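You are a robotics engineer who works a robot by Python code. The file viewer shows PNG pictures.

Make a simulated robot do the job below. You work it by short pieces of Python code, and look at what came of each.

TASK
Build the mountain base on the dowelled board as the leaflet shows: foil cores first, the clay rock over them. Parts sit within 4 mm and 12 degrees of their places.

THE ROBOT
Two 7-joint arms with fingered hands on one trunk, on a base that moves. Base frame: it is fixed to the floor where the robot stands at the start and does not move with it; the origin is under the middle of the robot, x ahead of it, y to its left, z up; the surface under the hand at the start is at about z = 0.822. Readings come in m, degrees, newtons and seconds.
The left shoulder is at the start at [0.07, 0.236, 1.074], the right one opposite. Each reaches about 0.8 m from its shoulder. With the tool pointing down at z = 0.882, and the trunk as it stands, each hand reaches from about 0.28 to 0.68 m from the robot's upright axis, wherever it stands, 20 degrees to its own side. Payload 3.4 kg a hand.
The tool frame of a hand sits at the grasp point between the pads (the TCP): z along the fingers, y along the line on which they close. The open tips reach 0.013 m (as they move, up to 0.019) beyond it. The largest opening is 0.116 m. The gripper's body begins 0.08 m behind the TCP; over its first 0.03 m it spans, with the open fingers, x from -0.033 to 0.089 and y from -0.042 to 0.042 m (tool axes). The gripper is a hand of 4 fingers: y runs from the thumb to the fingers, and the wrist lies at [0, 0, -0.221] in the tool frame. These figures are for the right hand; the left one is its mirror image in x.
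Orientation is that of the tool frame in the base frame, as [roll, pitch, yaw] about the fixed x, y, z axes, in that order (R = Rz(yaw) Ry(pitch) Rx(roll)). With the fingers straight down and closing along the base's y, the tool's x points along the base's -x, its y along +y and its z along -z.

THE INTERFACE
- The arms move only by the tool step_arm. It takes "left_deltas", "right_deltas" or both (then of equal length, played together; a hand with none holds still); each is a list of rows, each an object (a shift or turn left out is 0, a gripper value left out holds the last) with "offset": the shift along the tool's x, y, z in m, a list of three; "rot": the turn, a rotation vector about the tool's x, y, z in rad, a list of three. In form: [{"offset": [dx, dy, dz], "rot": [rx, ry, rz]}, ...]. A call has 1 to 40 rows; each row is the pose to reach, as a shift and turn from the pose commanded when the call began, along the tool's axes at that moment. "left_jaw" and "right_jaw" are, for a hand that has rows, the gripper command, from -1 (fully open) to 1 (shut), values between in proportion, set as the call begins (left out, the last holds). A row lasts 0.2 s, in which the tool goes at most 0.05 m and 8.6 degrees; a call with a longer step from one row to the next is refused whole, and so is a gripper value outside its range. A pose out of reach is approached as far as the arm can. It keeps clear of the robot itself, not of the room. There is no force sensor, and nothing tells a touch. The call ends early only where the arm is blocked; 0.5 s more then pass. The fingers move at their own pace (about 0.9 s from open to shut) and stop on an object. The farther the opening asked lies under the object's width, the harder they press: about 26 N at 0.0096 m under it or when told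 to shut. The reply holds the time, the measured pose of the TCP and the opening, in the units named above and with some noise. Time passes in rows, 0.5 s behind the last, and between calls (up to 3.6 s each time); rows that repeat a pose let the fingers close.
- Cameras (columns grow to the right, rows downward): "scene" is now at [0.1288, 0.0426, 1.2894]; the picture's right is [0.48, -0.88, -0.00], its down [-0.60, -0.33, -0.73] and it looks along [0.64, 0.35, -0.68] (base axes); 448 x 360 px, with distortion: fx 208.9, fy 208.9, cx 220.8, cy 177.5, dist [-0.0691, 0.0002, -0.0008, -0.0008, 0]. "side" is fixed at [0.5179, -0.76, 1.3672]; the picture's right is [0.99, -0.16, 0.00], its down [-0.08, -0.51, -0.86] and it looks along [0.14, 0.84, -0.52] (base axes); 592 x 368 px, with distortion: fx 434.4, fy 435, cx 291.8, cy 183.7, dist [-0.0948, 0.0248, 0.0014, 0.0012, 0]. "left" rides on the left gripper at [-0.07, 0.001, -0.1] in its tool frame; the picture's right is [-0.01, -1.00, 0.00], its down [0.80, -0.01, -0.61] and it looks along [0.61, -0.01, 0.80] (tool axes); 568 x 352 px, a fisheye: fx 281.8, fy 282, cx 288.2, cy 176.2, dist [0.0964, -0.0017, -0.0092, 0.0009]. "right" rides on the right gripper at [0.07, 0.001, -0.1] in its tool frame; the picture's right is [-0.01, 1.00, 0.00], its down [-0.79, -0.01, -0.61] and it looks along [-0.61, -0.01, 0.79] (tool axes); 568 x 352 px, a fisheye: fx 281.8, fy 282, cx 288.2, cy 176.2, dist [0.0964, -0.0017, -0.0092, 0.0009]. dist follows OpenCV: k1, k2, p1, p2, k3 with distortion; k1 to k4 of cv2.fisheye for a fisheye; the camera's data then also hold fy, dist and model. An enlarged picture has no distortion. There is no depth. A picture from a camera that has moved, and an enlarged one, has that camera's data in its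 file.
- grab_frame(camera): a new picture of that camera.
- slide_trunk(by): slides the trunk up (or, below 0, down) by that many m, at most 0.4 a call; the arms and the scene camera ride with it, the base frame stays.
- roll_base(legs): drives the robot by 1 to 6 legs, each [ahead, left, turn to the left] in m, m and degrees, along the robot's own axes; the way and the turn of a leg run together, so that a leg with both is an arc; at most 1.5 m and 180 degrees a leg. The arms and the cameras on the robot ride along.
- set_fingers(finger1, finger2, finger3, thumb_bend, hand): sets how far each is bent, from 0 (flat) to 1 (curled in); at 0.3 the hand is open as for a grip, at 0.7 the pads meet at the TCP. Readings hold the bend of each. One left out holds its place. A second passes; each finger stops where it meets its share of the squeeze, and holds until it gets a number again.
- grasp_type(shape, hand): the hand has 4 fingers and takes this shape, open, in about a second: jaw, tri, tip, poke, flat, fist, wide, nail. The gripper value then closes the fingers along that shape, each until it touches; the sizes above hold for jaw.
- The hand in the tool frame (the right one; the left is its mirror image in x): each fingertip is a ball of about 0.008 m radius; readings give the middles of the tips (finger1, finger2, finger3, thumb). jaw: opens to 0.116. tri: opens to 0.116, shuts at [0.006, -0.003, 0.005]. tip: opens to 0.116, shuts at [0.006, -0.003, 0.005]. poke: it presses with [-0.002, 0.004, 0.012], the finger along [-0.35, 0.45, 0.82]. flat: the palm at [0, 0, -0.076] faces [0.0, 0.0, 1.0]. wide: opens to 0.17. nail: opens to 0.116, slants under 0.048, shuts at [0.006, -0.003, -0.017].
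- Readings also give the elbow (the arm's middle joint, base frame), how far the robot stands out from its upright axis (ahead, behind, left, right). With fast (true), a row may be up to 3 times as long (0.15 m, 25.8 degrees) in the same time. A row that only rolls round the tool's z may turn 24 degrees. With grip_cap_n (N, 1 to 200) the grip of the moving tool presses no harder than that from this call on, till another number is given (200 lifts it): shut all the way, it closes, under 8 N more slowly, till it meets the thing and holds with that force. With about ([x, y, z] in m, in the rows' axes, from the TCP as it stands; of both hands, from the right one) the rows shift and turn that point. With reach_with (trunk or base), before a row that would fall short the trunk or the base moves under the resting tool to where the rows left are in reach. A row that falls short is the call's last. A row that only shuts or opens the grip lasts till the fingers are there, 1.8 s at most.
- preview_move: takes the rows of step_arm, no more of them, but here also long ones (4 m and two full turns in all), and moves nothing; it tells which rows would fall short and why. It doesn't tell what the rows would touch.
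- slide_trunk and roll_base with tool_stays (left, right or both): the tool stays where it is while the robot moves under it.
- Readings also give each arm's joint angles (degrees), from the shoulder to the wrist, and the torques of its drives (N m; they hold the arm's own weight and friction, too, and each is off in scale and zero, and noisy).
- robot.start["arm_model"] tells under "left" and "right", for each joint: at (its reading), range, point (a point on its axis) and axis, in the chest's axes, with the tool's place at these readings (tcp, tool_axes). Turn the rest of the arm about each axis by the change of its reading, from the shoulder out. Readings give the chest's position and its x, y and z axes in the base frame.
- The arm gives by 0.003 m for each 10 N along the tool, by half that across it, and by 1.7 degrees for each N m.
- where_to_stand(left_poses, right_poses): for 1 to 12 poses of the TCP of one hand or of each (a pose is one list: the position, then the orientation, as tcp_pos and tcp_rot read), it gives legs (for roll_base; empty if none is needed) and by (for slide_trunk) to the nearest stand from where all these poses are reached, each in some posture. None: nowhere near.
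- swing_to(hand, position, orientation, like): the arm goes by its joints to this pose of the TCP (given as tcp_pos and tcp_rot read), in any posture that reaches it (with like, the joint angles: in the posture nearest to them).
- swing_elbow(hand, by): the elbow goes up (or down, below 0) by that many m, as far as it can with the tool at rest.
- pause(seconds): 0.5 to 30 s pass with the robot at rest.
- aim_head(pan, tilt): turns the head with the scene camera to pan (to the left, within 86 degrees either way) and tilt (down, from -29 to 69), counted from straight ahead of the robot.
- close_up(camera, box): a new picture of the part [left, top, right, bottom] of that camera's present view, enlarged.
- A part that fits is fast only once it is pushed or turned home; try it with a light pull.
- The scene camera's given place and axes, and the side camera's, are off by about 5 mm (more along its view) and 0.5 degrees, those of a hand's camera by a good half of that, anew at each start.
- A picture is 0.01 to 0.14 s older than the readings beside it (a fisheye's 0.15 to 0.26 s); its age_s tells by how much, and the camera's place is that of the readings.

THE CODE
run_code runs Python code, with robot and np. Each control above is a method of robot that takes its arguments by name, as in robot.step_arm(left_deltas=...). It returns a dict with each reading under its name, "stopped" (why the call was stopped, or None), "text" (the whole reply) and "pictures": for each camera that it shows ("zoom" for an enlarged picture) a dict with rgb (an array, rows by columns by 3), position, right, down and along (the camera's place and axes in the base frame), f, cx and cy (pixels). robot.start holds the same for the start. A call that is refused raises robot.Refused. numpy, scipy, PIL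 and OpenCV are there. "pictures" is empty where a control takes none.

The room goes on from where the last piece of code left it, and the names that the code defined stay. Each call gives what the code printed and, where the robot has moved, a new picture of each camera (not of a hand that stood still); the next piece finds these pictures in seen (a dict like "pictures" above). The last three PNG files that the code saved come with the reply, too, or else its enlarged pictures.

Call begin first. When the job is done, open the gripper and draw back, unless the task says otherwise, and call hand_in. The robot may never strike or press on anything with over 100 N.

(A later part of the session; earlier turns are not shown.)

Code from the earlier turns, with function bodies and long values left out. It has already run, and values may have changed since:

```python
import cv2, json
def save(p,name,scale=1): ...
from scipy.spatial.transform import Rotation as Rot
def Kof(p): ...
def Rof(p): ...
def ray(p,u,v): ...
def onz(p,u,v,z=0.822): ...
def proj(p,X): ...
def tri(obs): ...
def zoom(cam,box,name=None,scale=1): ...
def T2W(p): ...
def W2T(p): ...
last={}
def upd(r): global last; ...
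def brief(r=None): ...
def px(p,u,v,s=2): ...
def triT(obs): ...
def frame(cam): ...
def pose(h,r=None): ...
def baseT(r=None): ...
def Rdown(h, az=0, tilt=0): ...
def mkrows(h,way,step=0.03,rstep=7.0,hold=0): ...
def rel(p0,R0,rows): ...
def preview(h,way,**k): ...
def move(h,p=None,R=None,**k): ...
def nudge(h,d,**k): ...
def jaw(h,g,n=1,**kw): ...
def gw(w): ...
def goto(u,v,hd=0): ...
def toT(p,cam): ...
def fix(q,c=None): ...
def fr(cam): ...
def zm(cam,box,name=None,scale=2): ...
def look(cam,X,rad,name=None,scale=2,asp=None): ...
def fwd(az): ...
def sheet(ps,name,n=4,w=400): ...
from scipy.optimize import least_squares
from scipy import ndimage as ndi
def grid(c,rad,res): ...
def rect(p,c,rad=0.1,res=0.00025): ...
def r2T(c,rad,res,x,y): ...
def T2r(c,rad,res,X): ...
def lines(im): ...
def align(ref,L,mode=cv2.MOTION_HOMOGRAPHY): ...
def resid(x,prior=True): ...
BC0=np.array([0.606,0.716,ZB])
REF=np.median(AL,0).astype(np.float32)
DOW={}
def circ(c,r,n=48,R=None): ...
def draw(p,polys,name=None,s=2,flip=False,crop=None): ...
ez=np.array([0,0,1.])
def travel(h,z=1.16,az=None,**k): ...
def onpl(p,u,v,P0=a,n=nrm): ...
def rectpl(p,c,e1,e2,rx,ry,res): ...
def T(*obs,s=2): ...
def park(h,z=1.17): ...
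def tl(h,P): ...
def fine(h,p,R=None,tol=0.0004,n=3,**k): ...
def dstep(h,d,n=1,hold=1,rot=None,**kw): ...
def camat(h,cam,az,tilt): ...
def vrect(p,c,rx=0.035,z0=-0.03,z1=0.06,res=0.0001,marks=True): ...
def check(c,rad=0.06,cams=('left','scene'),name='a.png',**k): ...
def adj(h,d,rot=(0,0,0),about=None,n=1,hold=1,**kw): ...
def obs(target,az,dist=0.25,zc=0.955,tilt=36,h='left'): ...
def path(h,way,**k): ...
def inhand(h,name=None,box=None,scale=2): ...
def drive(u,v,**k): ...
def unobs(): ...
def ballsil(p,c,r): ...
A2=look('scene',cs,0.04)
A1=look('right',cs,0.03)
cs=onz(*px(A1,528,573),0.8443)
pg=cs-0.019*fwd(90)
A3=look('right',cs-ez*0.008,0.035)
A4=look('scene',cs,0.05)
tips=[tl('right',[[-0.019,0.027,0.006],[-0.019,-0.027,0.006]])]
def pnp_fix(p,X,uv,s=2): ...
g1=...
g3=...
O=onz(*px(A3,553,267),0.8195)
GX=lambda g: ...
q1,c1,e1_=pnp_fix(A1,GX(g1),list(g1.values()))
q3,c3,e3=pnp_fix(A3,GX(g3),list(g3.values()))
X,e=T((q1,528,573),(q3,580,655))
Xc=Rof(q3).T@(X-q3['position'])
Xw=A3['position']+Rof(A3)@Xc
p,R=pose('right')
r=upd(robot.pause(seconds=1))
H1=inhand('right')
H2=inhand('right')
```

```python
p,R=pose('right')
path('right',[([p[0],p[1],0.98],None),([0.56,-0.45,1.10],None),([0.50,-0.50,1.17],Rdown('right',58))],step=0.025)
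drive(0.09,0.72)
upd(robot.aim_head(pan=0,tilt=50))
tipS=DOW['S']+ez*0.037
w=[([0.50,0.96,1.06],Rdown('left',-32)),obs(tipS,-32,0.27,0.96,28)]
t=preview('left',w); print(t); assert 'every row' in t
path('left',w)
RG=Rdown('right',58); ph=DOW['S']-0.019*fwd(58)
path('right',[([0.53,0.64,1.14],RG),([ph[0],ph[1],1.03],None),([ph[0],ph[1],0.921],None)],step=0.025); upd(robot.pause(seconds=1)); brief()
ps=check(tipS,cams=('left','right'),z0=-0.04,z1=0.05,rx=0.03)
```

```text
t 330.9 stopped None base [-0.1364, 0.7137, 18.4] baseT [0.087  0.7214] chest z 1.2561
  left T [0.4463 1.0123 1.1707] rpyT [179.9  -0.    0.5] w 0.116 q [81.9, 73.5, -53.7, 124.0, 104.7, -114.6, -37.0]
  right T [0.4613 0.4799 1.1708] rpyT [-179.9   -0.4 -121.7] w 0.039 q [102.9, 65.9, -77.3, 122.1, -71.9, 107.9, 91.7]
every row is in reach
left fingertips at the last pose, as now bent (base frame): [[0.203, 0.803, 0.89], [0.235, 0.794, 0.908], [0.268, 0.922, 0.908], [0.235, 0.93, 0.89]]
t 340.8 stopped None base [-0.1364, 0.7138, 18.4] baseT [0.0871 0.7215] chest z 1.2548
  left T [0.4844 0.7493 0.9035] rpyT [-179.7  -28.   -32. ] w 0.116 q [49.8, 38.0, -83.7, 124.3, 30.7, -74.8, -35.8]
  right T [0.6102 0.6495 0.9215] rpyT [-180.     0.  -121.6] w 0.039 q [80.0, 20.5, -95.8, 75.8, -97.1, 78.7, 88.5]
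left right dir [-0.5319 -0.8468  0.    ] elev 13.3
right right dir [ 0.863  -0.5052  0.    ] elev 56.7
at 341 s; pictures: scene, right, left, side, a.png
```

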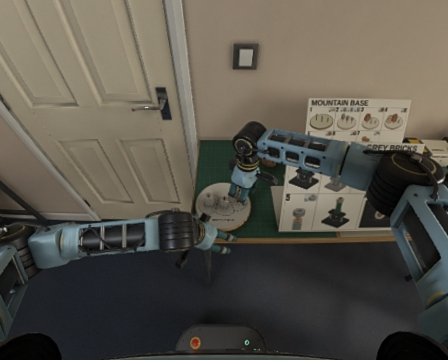

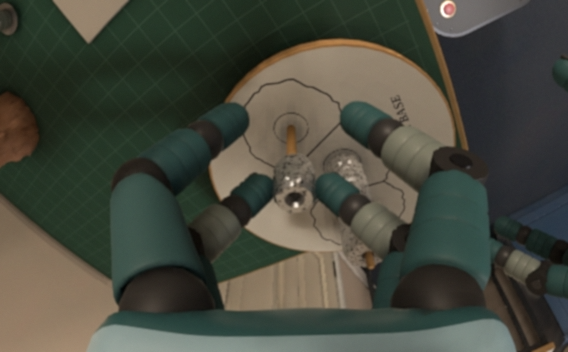

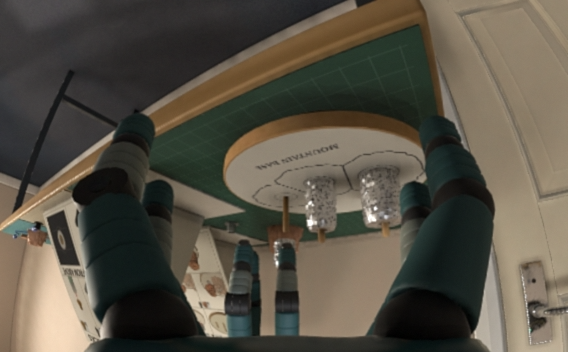

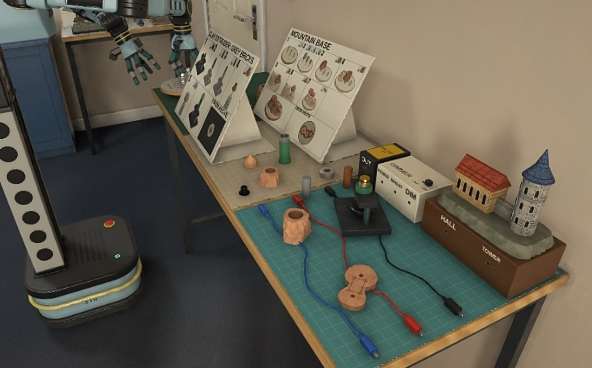

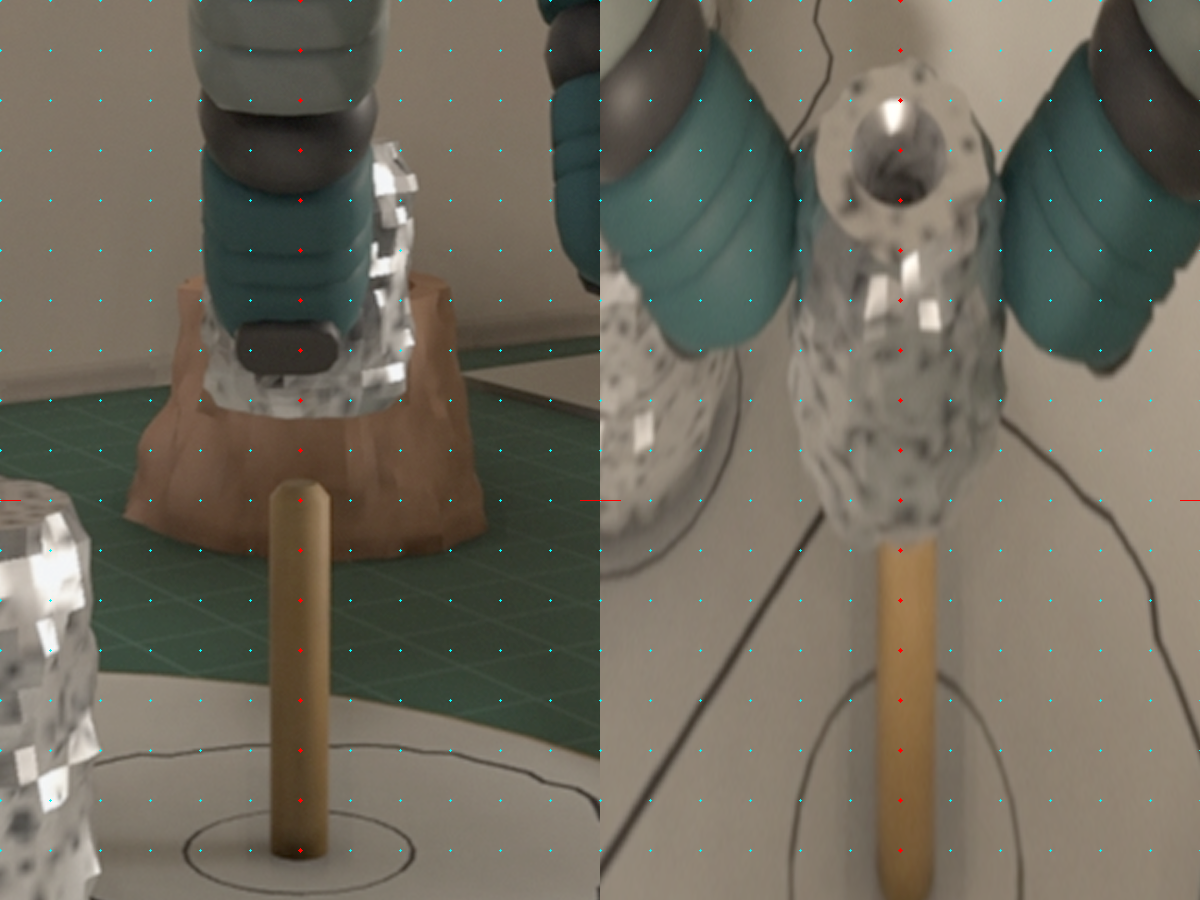

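```python
print(dstep('right',np.array([-0.5319,-0.8468,0])*-0.0006+np.array([0.863,-0.505,0])*0.0011-ez*0.005,n=2))
ps=check(tipS,cams=('left','right'),z0=-0.04,z1=0.05,rx=0.03)
```

```text
[ 0.0012 -0.0005 -0.006 ]
left right dir [-0.5319 -0.8468  0.    ] elev 13.3
right right dir [ 0.8677 -0.4971  0.    ] elev 55.6
at 342 s; pictures: scene, right, side, a.png
```

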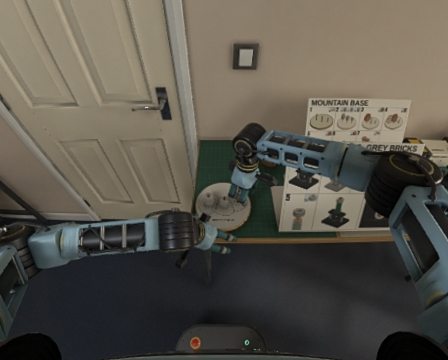

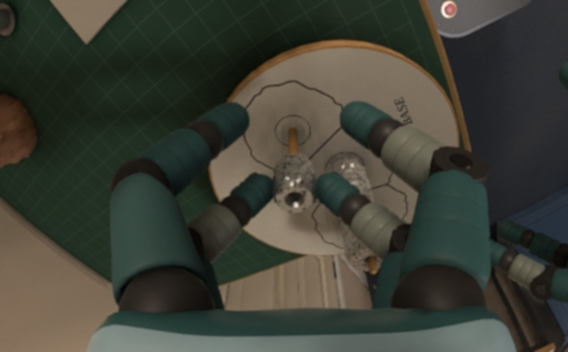

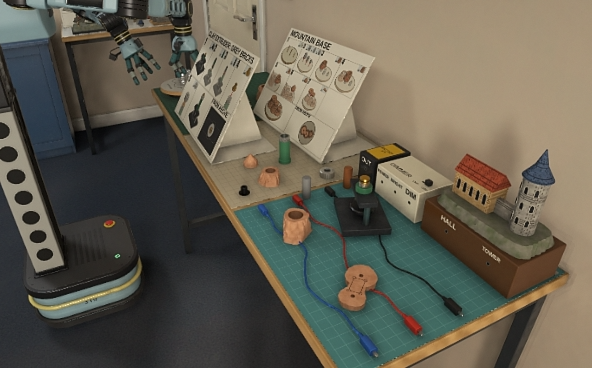

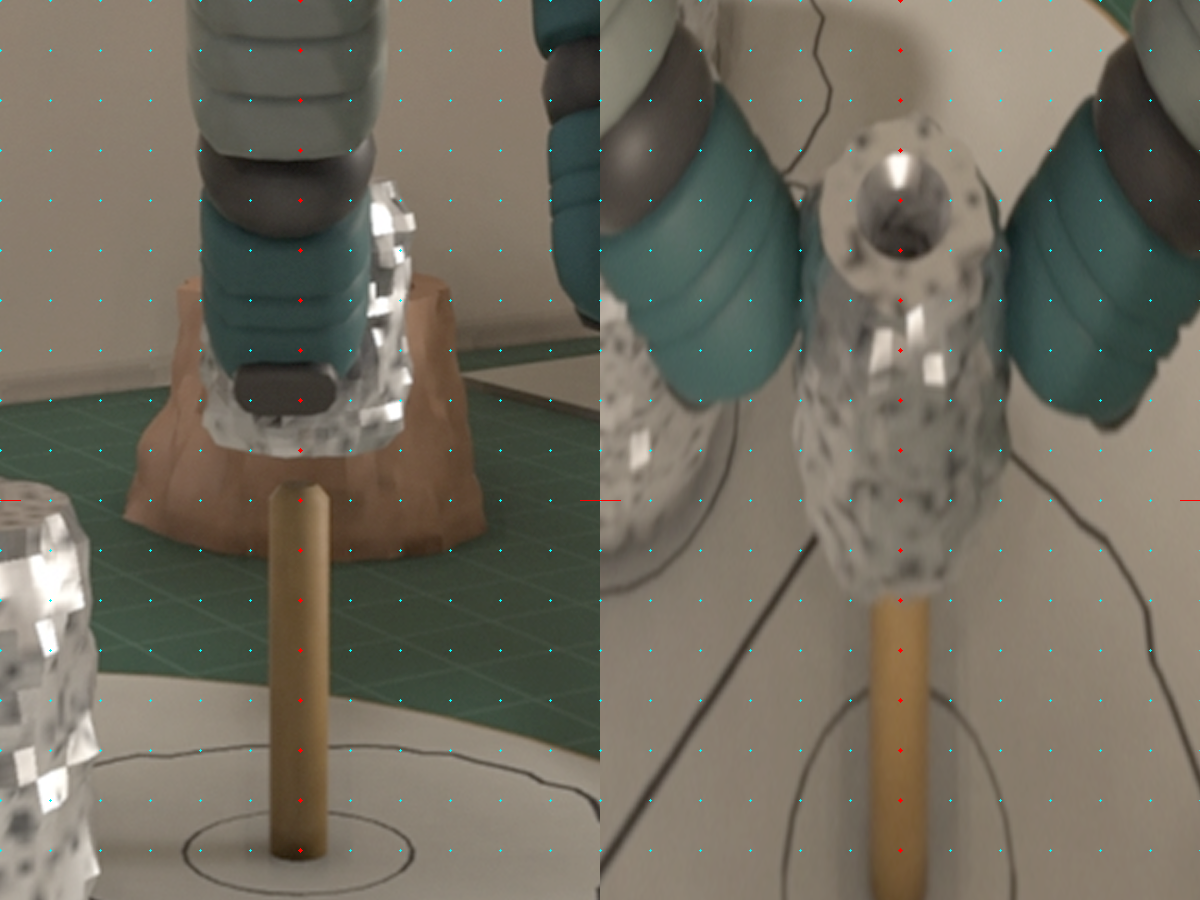

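```python
print(dstep('right',np.array([0.5319,0.8468,0])*0.0002-ez*0.013,n=7))
H2=inhand('right')
def slip(a,b,box=(215,240,350,425)):
    x0,y0,x1,y1=box; t=cv2.cvtColor(a['rgb'][y0:y1,x0:x1],cv2.COLOR_RGB2GRAY); g=cv2.cvtColor(b['rgb'],cv2.COLOR_RGB2GRAY)
    hp=lambda z:(cv2.GaussianBlur(z.astype(np.float32),(0,0),1)-cv2.GaussianBlur(z.astype(np.float32),(0,0),5))
    cc=cv2.matchTemplate(hp(g),hp(t),cv2.TM_CCOEFF_NORMED); y,x=np.unravel_index(cc.argmax(),cc.shape); return x-x0,y-y0,round(float(cc.max()),2)
s_=slip(H1,H2); print(s_)
if abs(s_[1])<8:
    print(dstep('right',[0,0,-0.026],n=9))
ps=check(DOW['S'],cams=('left','right'),z0=-0.02,z1=0.06,rx=0.03)
```

```text
[ 0.0002  0.0002 -0.0122]
(np.int64(-1), np.int64(-3), 0.33)
[ 0.0002 -0.0004 -0.0268]
left right dir [-0.5319 -0.8468  0.    ] elev 20.4
right right dir [ 0.8669 -0.4985  0.    ] elev 55.2
at 346 s; pictures: scene, right, side, a.png
```

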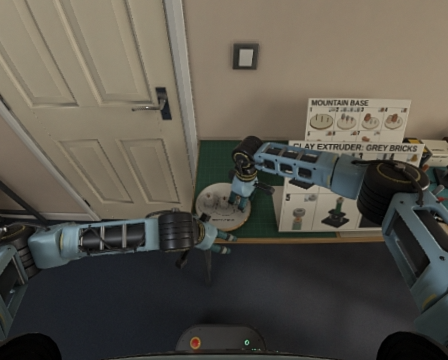

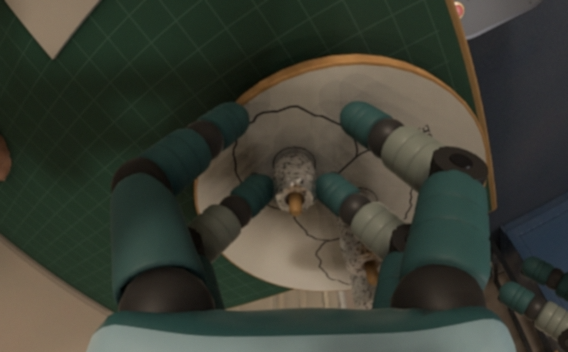

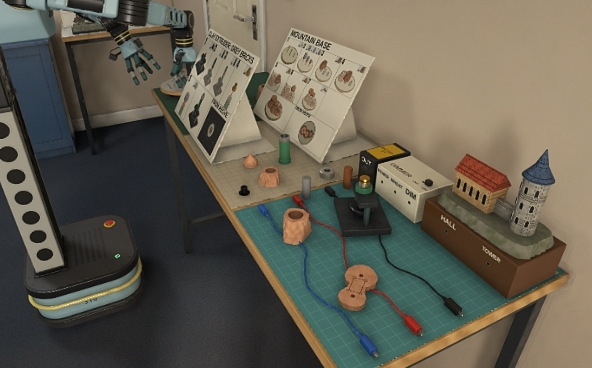

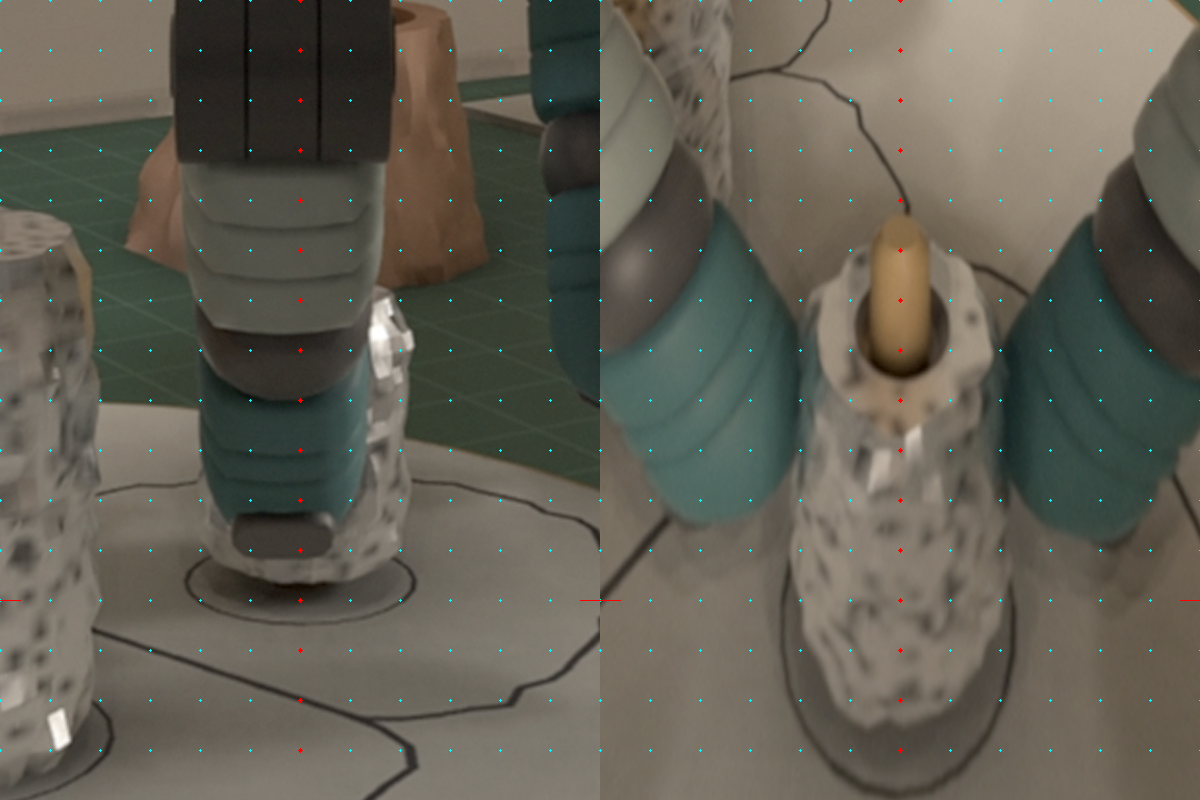

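```python
print(dstep('right',[0,0,-0.0038],n=3,hold=2))
p1=look('left',DOW['S']+ez*0.015,0.06); i1,_=vrect(p1,DOW['S'],z0=-0.02,z1=0.06)
r=upd(robot.set_fingers(finger2=0.57,finger3=0.57,hand='right'))
print(dstep('right',[0,0,0.10],n=9)); brief()
p2=look('left',DOW['S']+ez*0.015,0.06); i2,_=vrect(p2,DOW['S'],z0=-0.02,z1=0.06)
save(np.hstack([i1,i2]),'a.png')
p3=look('left',DOW['M']+ez*0.02,0.11); save(p3['rgb'][::-1,::-1].copy(),'b.png',2)
```

```text
[ 0.0009  0.     -0.0013]
[-0.0008  0.0012  0.0994]
t 350.0 stopped None base [-0.1364, 0.7138, 18.4] baseT [0.0871 0.7215] chest z 1.256
  left T [0.4843 0.7493 0.9035] rpyT [-179.7  -28.   -32. ] w 0.116 q [49.8, 38.0, -83.7, 124.3, 30.7, -74.8, -35.8]
  right T [0.6114 0.6504 0.9725] rpyT [-180.     0.1 -121.6] w 0.039 q [84.3, 22.0, -92.7, 78.8, -94.4, 84.2, 89.2]
at 350 s; pictures: scene, right, side, a.png, b.png
```

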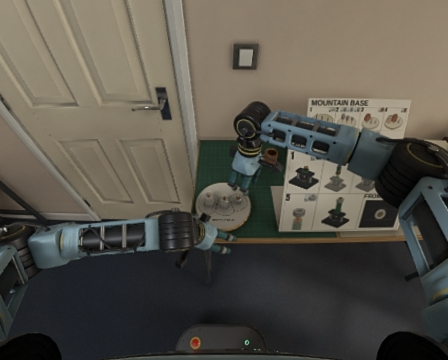

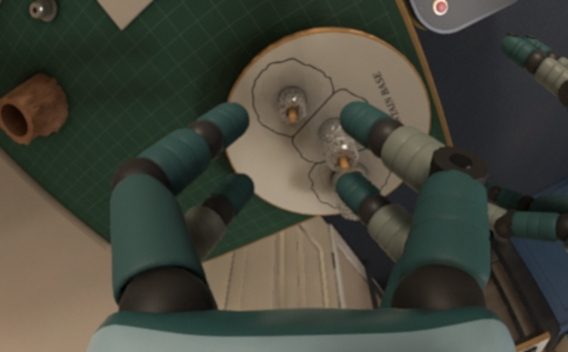

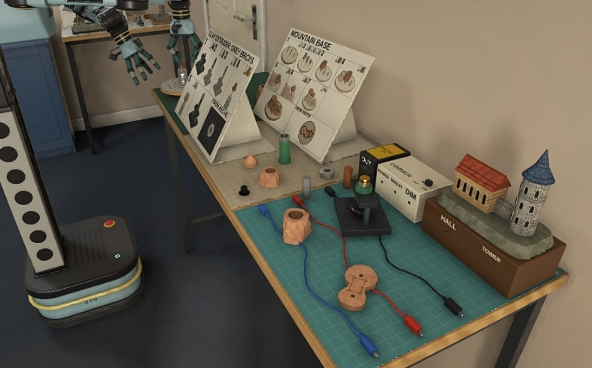

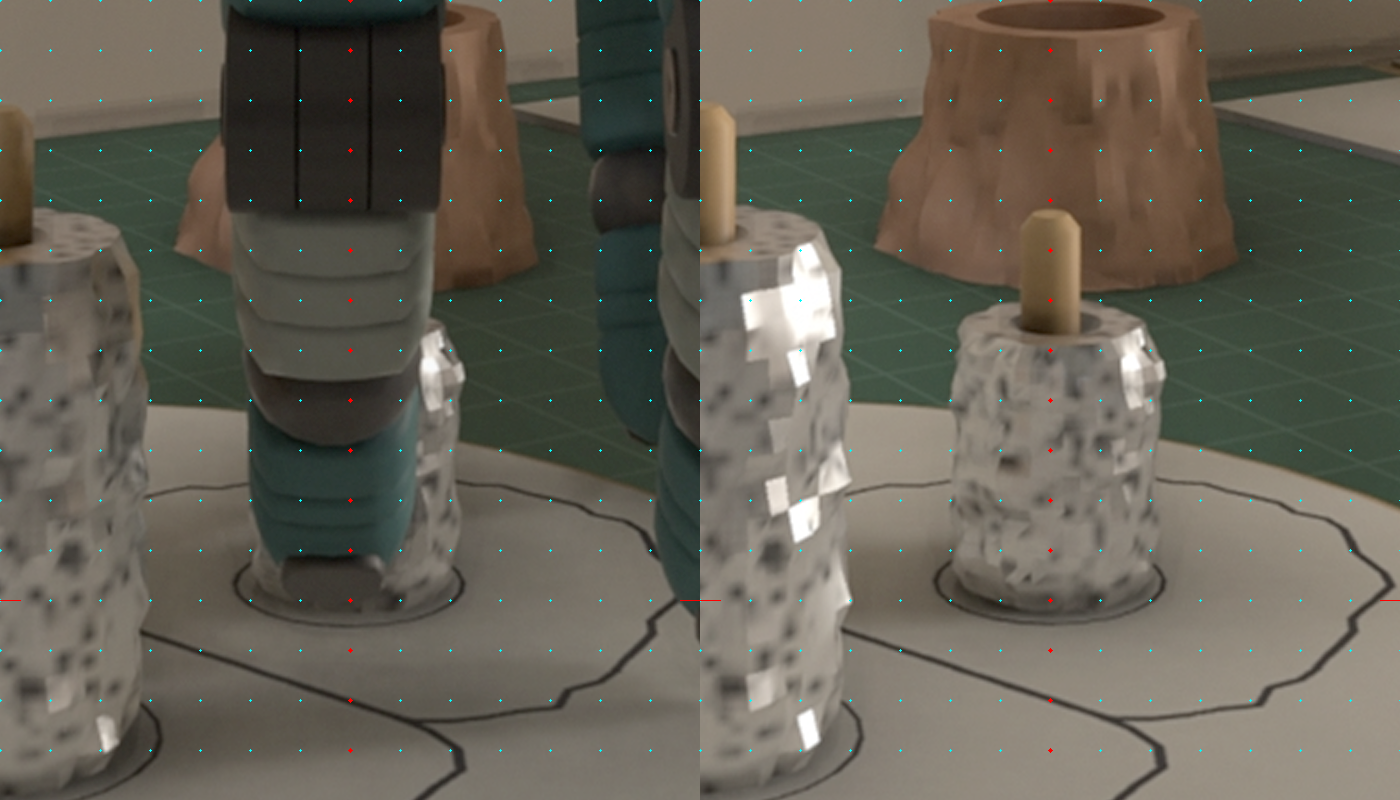

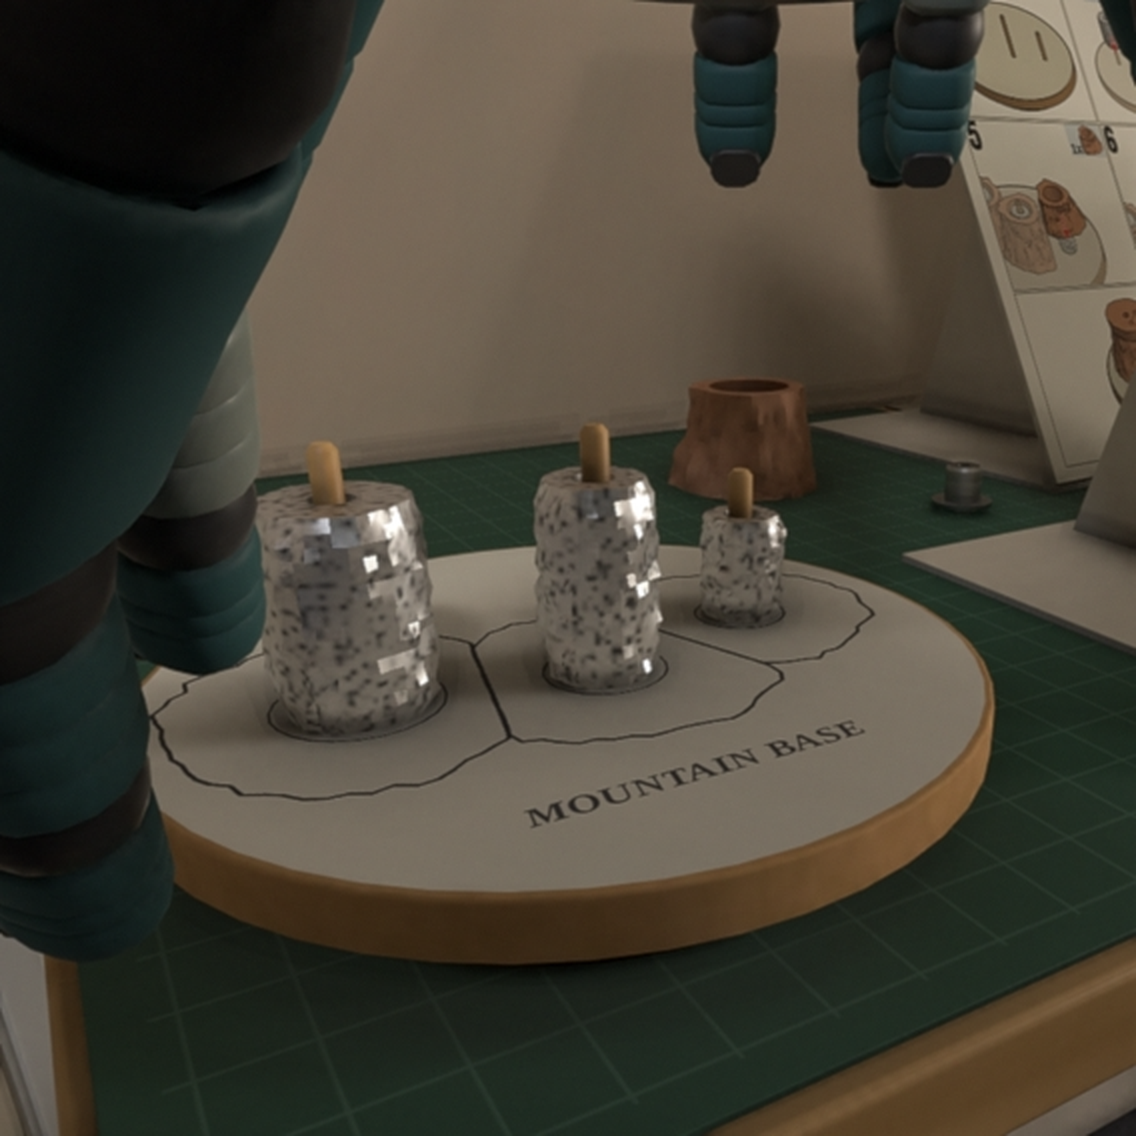

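```python
p,R=pose('left'); move('left',p+[0,0.01,0.05],Rdown('left',-32,20)); unobs()
path('right',[([0.52,0.62,1.10],Rdown('right',60))],right_jaw=-1); park('right')
drive(0.27,0.50)
upd(robot.aim_head(pan=0,tilt=42))
SL0=np.array([0.855,0.515,0.845])
w=[([0.72,0.68,1.12],Rdown('left',-60)),([0.845,0.555,0.98],Rdown('left',-80))]
t=preview('left',w+[([0.855,0.515,0.86],None)]); print(t); assert 'every row' in t
path('left',w); upd(robot.pause(seconds=1)); brief()
V1=look('left',SL0,0.06,'a.png'); V0=look('scene',SL0,0.06,'b.png')
```

```text
t 363.6 stopped None base [0.1084, 0.5536, 18.2] baseT [0.2716 0.4944] chest z 1.2558
  left T [0.6261 0.787  1.1697] rpyT [-179.9    0.1    0.3] w 0.116 q [79.1, 72.1, -50.2, 124.0, 104.4, -115.9, -36.2]
  right T [0.5996 0.1992 1.1706] rpyT [-180.    -0.1 -119.9] w 0.1157 q [101.4, 82.2, -72.6, 130.1, -69.6, 110.5, 82.2]
left hand would fall short: row 22 (row 22: the arm is stretched; short by 0.013 m and 0.0 degrees; the last pose is in reach with the trunk moved by -0.05 m; with reach_with the robot looks for a place from which the rows are in reach)
left fingertips at the last pose, as now bent (base frame): [[0.592, 0.738, 0.856], [0.61, 0.704, 0.856], [0.727, 0.765, 0.857], [0.709, 0.799, 0.857]]
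Traceback (most recent call last):
  File "code57", line 8, in <module>
    t=preview('left',w+[([0.855,0.515,0.86],None)]); print(t); assert 'every row' in t
                                                                      ^^^^^^^^^^^^^^^^
AssertionError
at 365 s; pictures: scene, right, left, side
```

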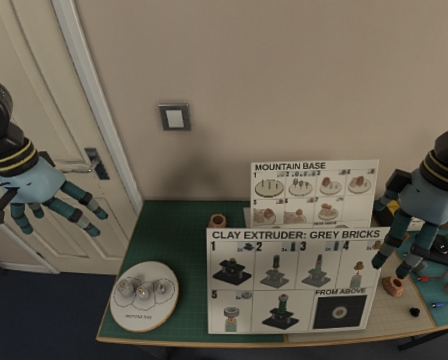

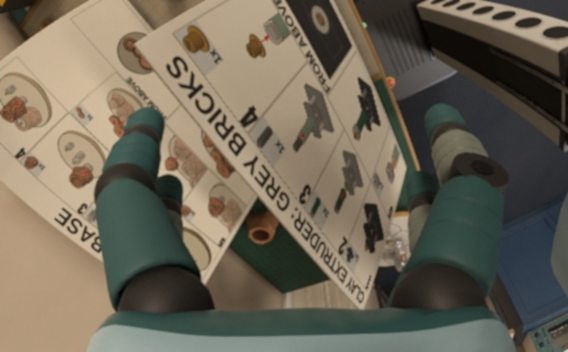

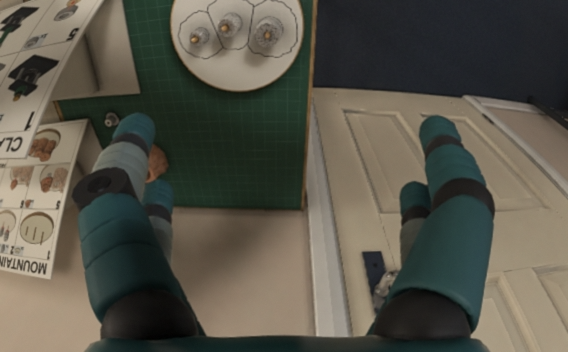

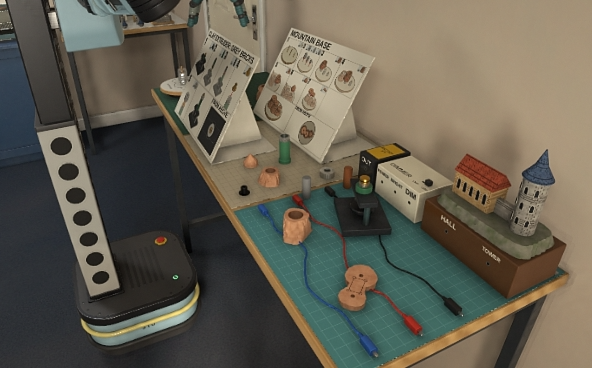

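```python
drive(0.30,0.39)
t=preview('left',w+[([0.855,0.515,0.86],None)]); print(t); assert 'every row' in t
path('left',w); upd(robot.pause(seconds=1)); brief(); print(W2T(last['left_elbow']))
V1=look('left',SL0,0.06,'a.png')
```

```text
t 367.7 stopped None base [0.1642, 0.4651, 18.4] baseT [0.2978 0.3932] chest z 1.2548
  left T [0.6543 0.6838 1.1705] rpyT [-179.9    0.1    0.3] w 0.116 q [79.1, 72.1, -50.3, 124.0, 104.4, -115.9, -36.2]
  right T [0.6278 0.0967 1.169 ] rpyT [-180.    -0.1 -119.9] w 0.1157 q [101.4, 82.2, -72.6, 130.1, -69.6, 110.5, 82.2]
every row is in reach
left fingertips at the last pose, as now bent (base frame): [[0.592, 0.737, 0.855], [0.609, 0.704, 0.855], [0.726, 0.765, 0.856], [0.709, 0.799, 0.855]]
t 372.7 stopped None base [0.1642, 0.4651, 18.4] baseT [0.2978 0.3932] chest z 1.2541
  left T [0.8456 0.5533 0.9808] rpyT [-179.9   -0.1  -79.9] w 0.116 q [72.9, 30.4, -73.3, 77.9, 73.7, -94.0, -125.7]
  right T [0.6275 0.0947 1.1691] rpyT [-180.    -0.1 -119.9] w 0.1157 q [101.5, 82.3, -72.4, 130.2, -69.4, 110.7, 82.2]
[0.606  0.7441 1.188 ]
at 373 s; pictures: scene, right, left, side, a.png
```

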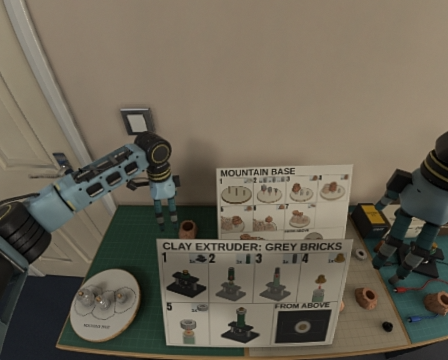

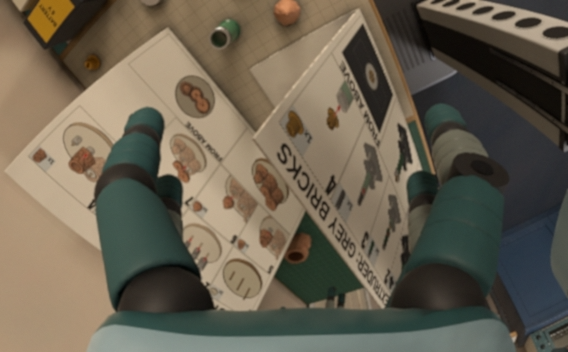

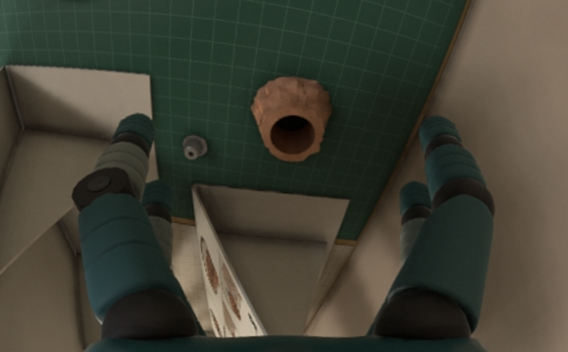

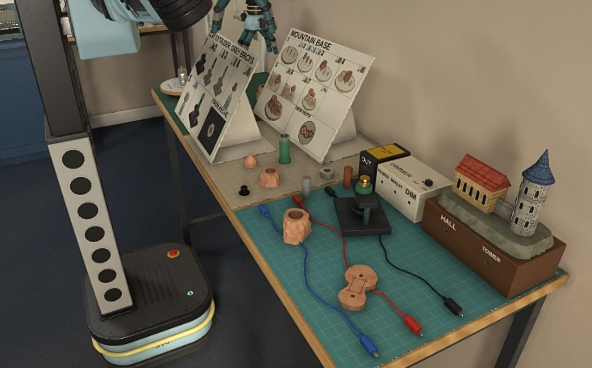

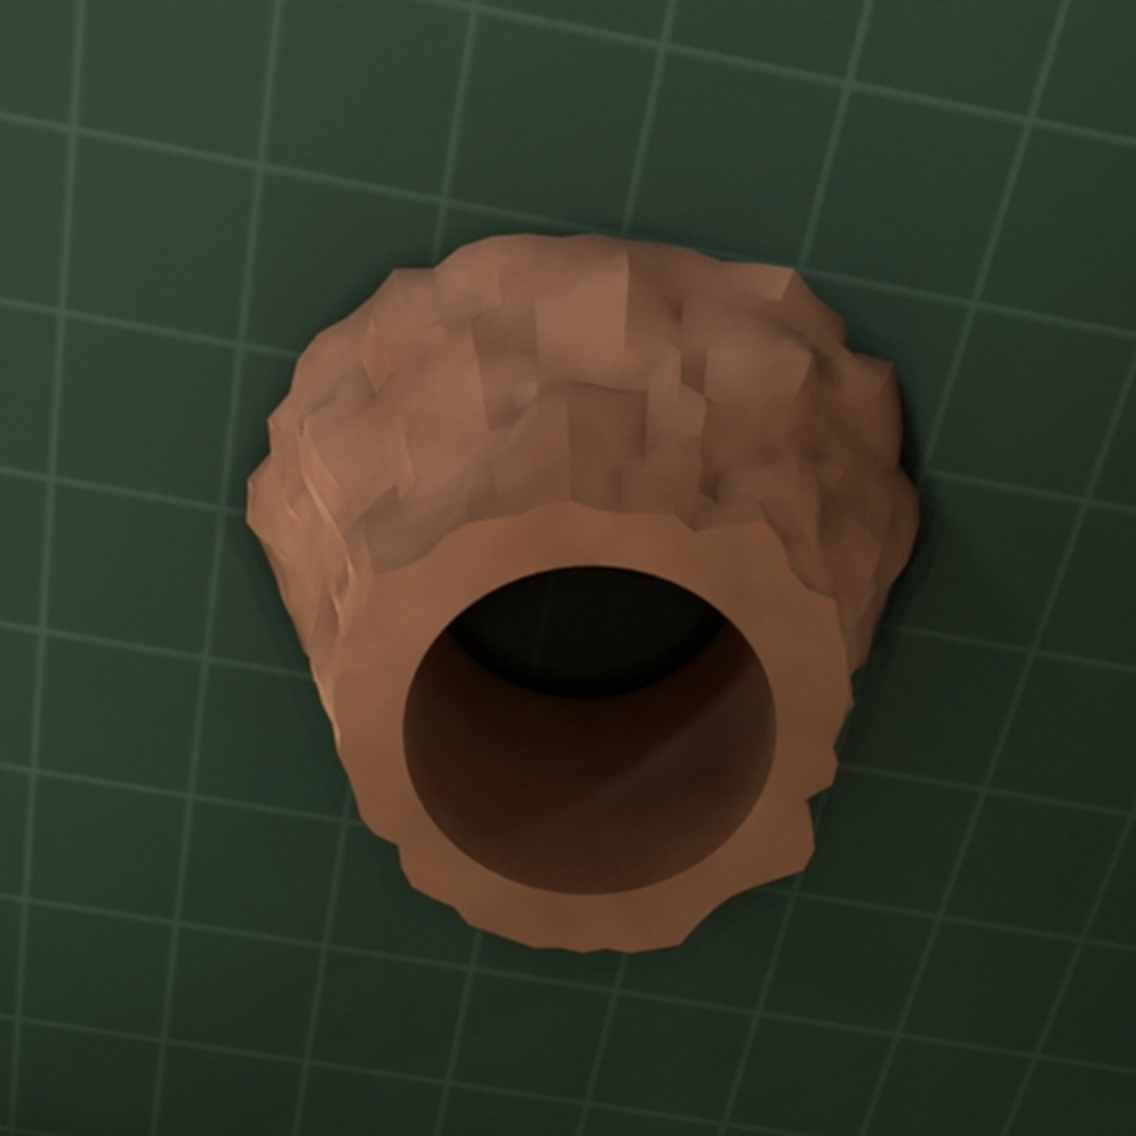

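```python
def outline(n):
    c=DOW[n]; r0={'L':0.021,'M':0.017,'S':0.0145}[n]; th=np.radians(np.arange(0,360,1.0)); rr=np.arange(r0,0.05,0.00005); out=[]
    for t in th:
        P=c+np.c_[rr*np.cos(t),rr*np.sin(t),0*rr]; q=T2r(BC0,0.1,0.00025,P)
        v=ndi.map_coordinates(REF,[q[:,1],q[:,0]],order=1); i=np.argmax(v>0.18); j=i+np.argmax(v[i:i+25]); out.append(rr[j])
    out=np.array(out); return np.c_[out*np.cos(th),out*np.sin(th),0*th]
OUT={n:outline(n) for n in 'LMS'}
def claymask(p):
    f=cv2.GaussianBlur(p['rgb'].astype(np.float32),(0,0),0.8); return ((f[...,0]-f[...,1])/(f.sum(2)+10))
def Rz(a): return Rot.from_euler('z',a,degrees=True).as_matrix()
def fitcirc(p,uv,z,s=2):
    P=np.array([onz(*px(p,u,v,s),z) for u,v in uv]); c=least_squares(lambda c:np.hypot(P[:,0]-c[0],P[:,1]-c[1])-c[2],[*P[:,:2].mean(0),0.015]).x; return np.array([c[0],c[1],z]),c[2]
ZT=0.8195
for z in(0.866,0.868,0.870): print(fitcirc(V1,[(402,730),(777,727),(590,565),(588,894)],z))
for z in(0.818,0.820,0.822): print(fitcirc(V1,[(452,628),(590,698),(724,626),(520,682),(660,682)],z))
def edgepts(p,thr=0.06):
    m=(claymask(p)>thr).astype(np.uint8); m=cv2.morphologyEx(m,cv2.MORPH_OPEN,np.ones((3,3),np.uint8))
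    cs_,_=cv2.findContours(m,cv2.RETR_EXTERNAL,cv2.CHAIN_APPROX_NONE); Hh,Ww=m.shape
    cs_=[c for c in cs_ if cv2.contourArea(c)>2000]
    return min(cs_,key=lambda c:np.linalg.norm(c[:,0].mean(0)-[Ww/2,Hh/2]))[:,0].astype(float)
def match_foot(p,n,c0,half=85,thr=0.06,z=None):
    z=c0[2] if z is None else z
    E=np.array([onz(p,u,v,z) for u,v in edgepts(p,thr)[::2]]); d=p['position']-c0; a0=np.arctan2(d[1],d[0])
    a=np.arctan2(E[:,1]-c0[1],E[:,0]-c0[0]); E=E[np.abs((a-a0+np.pi)%(2*np.pi)-np.pi)<np.radians(half)]
    ro=np.hypot(OUT[n][:,0],OUT[n][:,1])
    def res(x):
        D=E[:,:2]-x[:2]; return np.hypot(*D.T)-x[3]-np.interp((np.degrees(np.arctan2(D[:,1],D[:,0]))-x[2])%360,np.arange(361),np.r_[ro,ro[0]])
    sc=[np.std(res([c0[0],c0[1],a,0])) for a in range(360)]; best=np.argsort(sc)[0]
    s_=least_squares(lambda x:np.r_[res(x)/0.0004,(x[:2]-c0[:2])/0.001,x[3]/0.0005],[c0[0],c0[1],best,0],x_scale=[.001,.001,1,.001],loss='soft_l1')
    return s_.x,np.std(res(s_.x)),E
c0=fitcirc(V1,[(402,730),(777,727),(590,565),(588,894)],0.868)[0]; c0[2]=0.82
x_,sd,E=match_foot(V1,'L',c0); print(x_,sd)
cL=np.array([x_[0],x_[1],0.82]); draw(V1,[cL+OUT['L']@Rz(x_[2]).T,circ(cL+ez*0.048,0.0188),circ(cL,0.0188)],'a.png')
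```

```text
(array([0.8582, 0.5097, 0.866 ]), np.float64(0.01949315442095015))
(array([0.858 , 0.5109, 0.868 ]), np.float64(0.019308364796236373))
(array([0.8577, 0.512 , 0.87  ]), np.float64(0.019123575171522557))
(array([0.8593, 0.5076, 0.818 ]), np.float64(0.01931740229137899))
(array([0.8591, 0.5086, 0.82  ]), np.float64(0.019168219752151206))
(array([0.8589, 0.5095, 0.822 ]), np.float64(0.019019037213054445))
[  0.8582   0.5097 358.5127  -0.0012] 0.00012587687812655265
at 373 s; pictures: a.png
```

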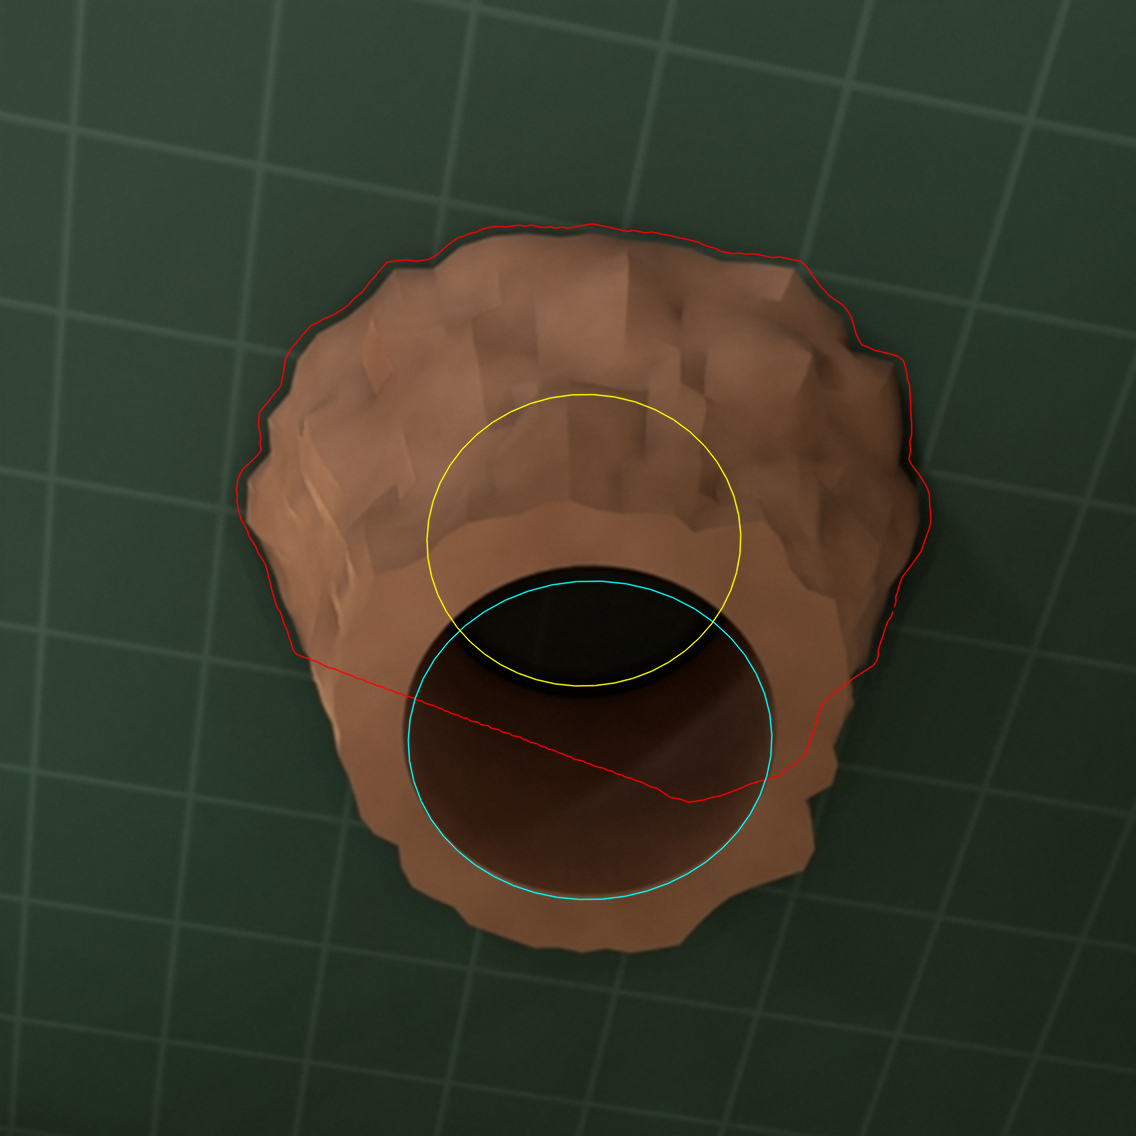

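```python
aL=x_[2]-360; RG=Rdown('left',-95)
path('left',[([cL[0],cL[1],0.92],RG)],step=0.02,left_jaw=gw(0.072)); upd(robot.pause(seconds=0.7))
V2=look('left',cL+ez*0.02,0.06); x2,sd,E=match_foot(V2,'L',cL); print(x2,sd)
pg=np.array([x2[0],x2[1],0.8605])
move('left',pg,None,step=0.008,hold=1); brief()
V3=look('left',cL+ez*0.03,0.06,'a.png')
```

```text
[ 0.8593  0.5123 -1.5632 -0.0015] 0.00015109143335908097
t 377.5 stopped None base [0.1642, 0.4651, 18.4] baseT [0.2978 0.3932] chest z 1.2537
  left T [0.8592 0.5132 0.8601] rpyT [-180.     0.2  -94.8] w 0.0706 q [65.0, 17.2, -78.7, 58.2, 67.6, -80.3, -144.8]
  right T [0.6282 0.0948 1.1681] rpyT [-180.     0.  -119.9] w 0.1157 q [101.5, 82.3, -72.4, 130.2, -69.4, 110.7, 82.2]
at 378 s; pictures: scene, left, side, a.png
```

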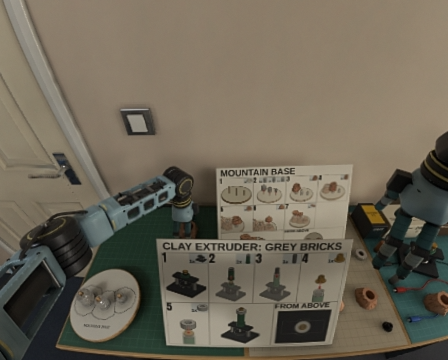

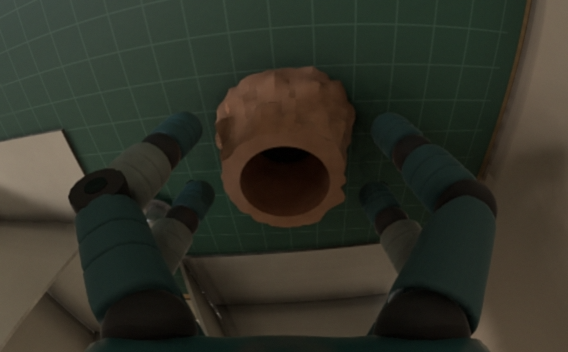

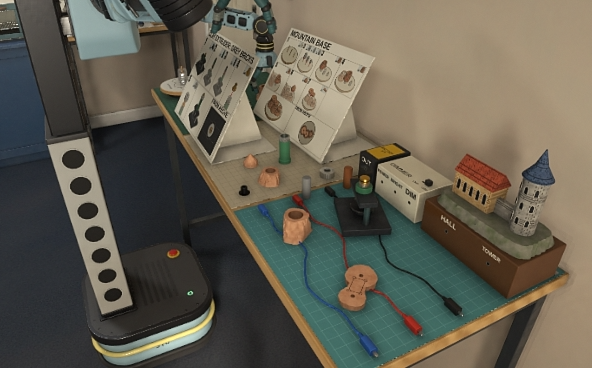

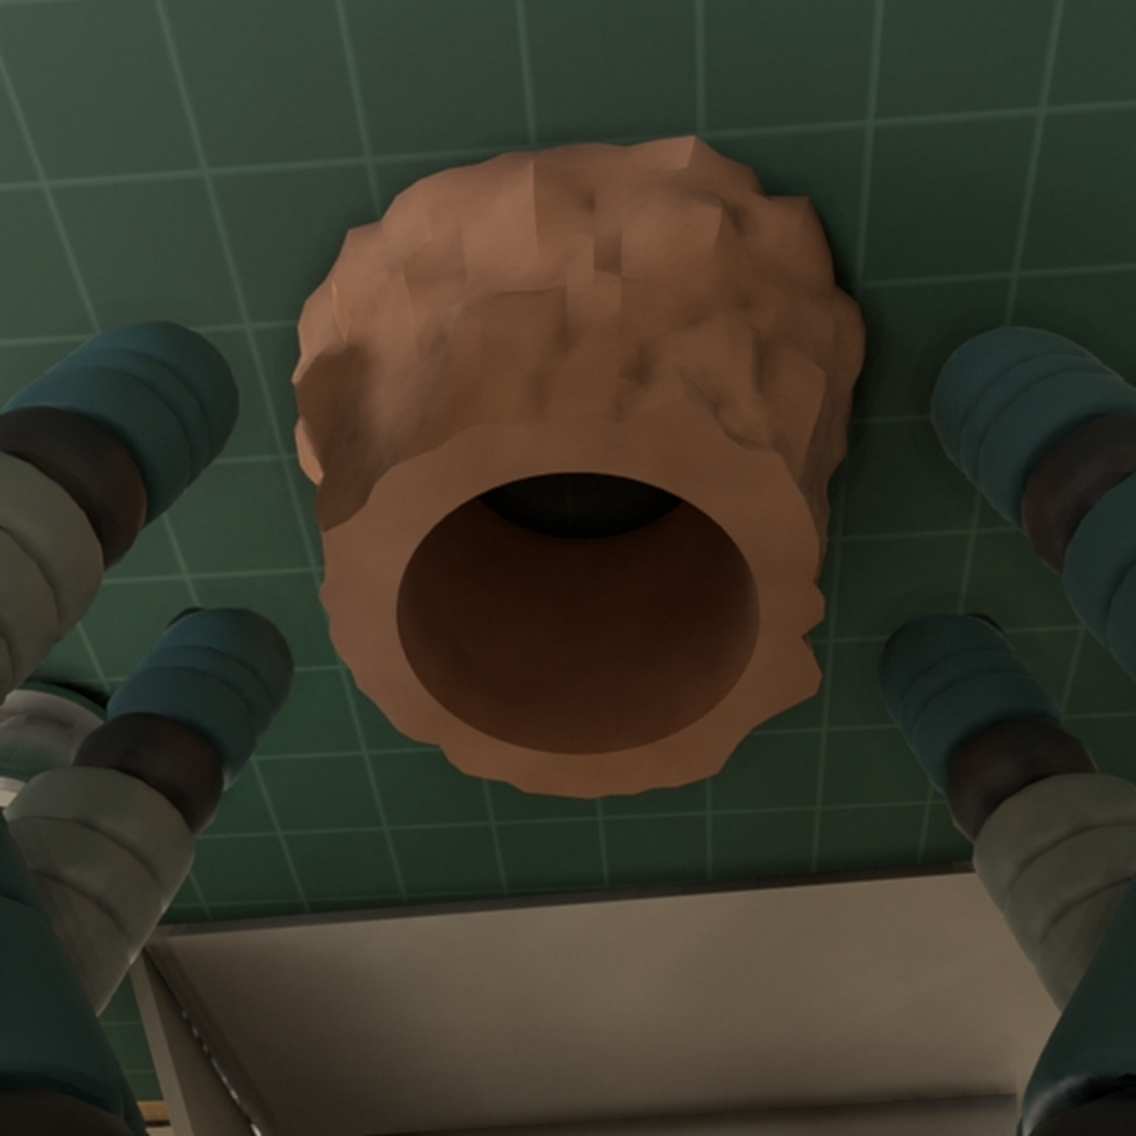

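```python
r=jaw('left',1,grip_cap_n=18); upd(robot.pause(seconds=0.7)); print(last['left_width'],last['left_fingertips'])
BOX=[185,50,385,250]
G1=zm('left',BOX); x3,sd,E=match_foot(G1,'L',np.array([x2[0],x2[1],0.82]),half=50); print(x3,sd); pgrip=pose('left')
print(dstep('left',[0,0,0.025],n=5)); G2=zm('left',BOX); print(last['left_width'],last['left_fingertips'])
save(np.hstack([G1['rgb'],G2['rgb']]),'a.png',1.3)
```

```text
0.0436 [[-0.0189, 0.028, 0.0042], [0.0191, 0.0325, 0.0032], [0.0193, -0.031, 0.0053], [-0.0191, -0.0272, 0.0035]]
[ 0.8585  0.512  -0.4333 -0.0015] 8.17446019971204e-05
[0.     0.     0.0252]
0.0437 [[-0.0189, 0.028, 0.0042], [0.0191, 0.0325, 0.0032], [0.019, -0.0319, 0.0041], [-0.0191, -0.0272, 0.0035]]
at 381 s; pictures: scene, left, side, a.png
```

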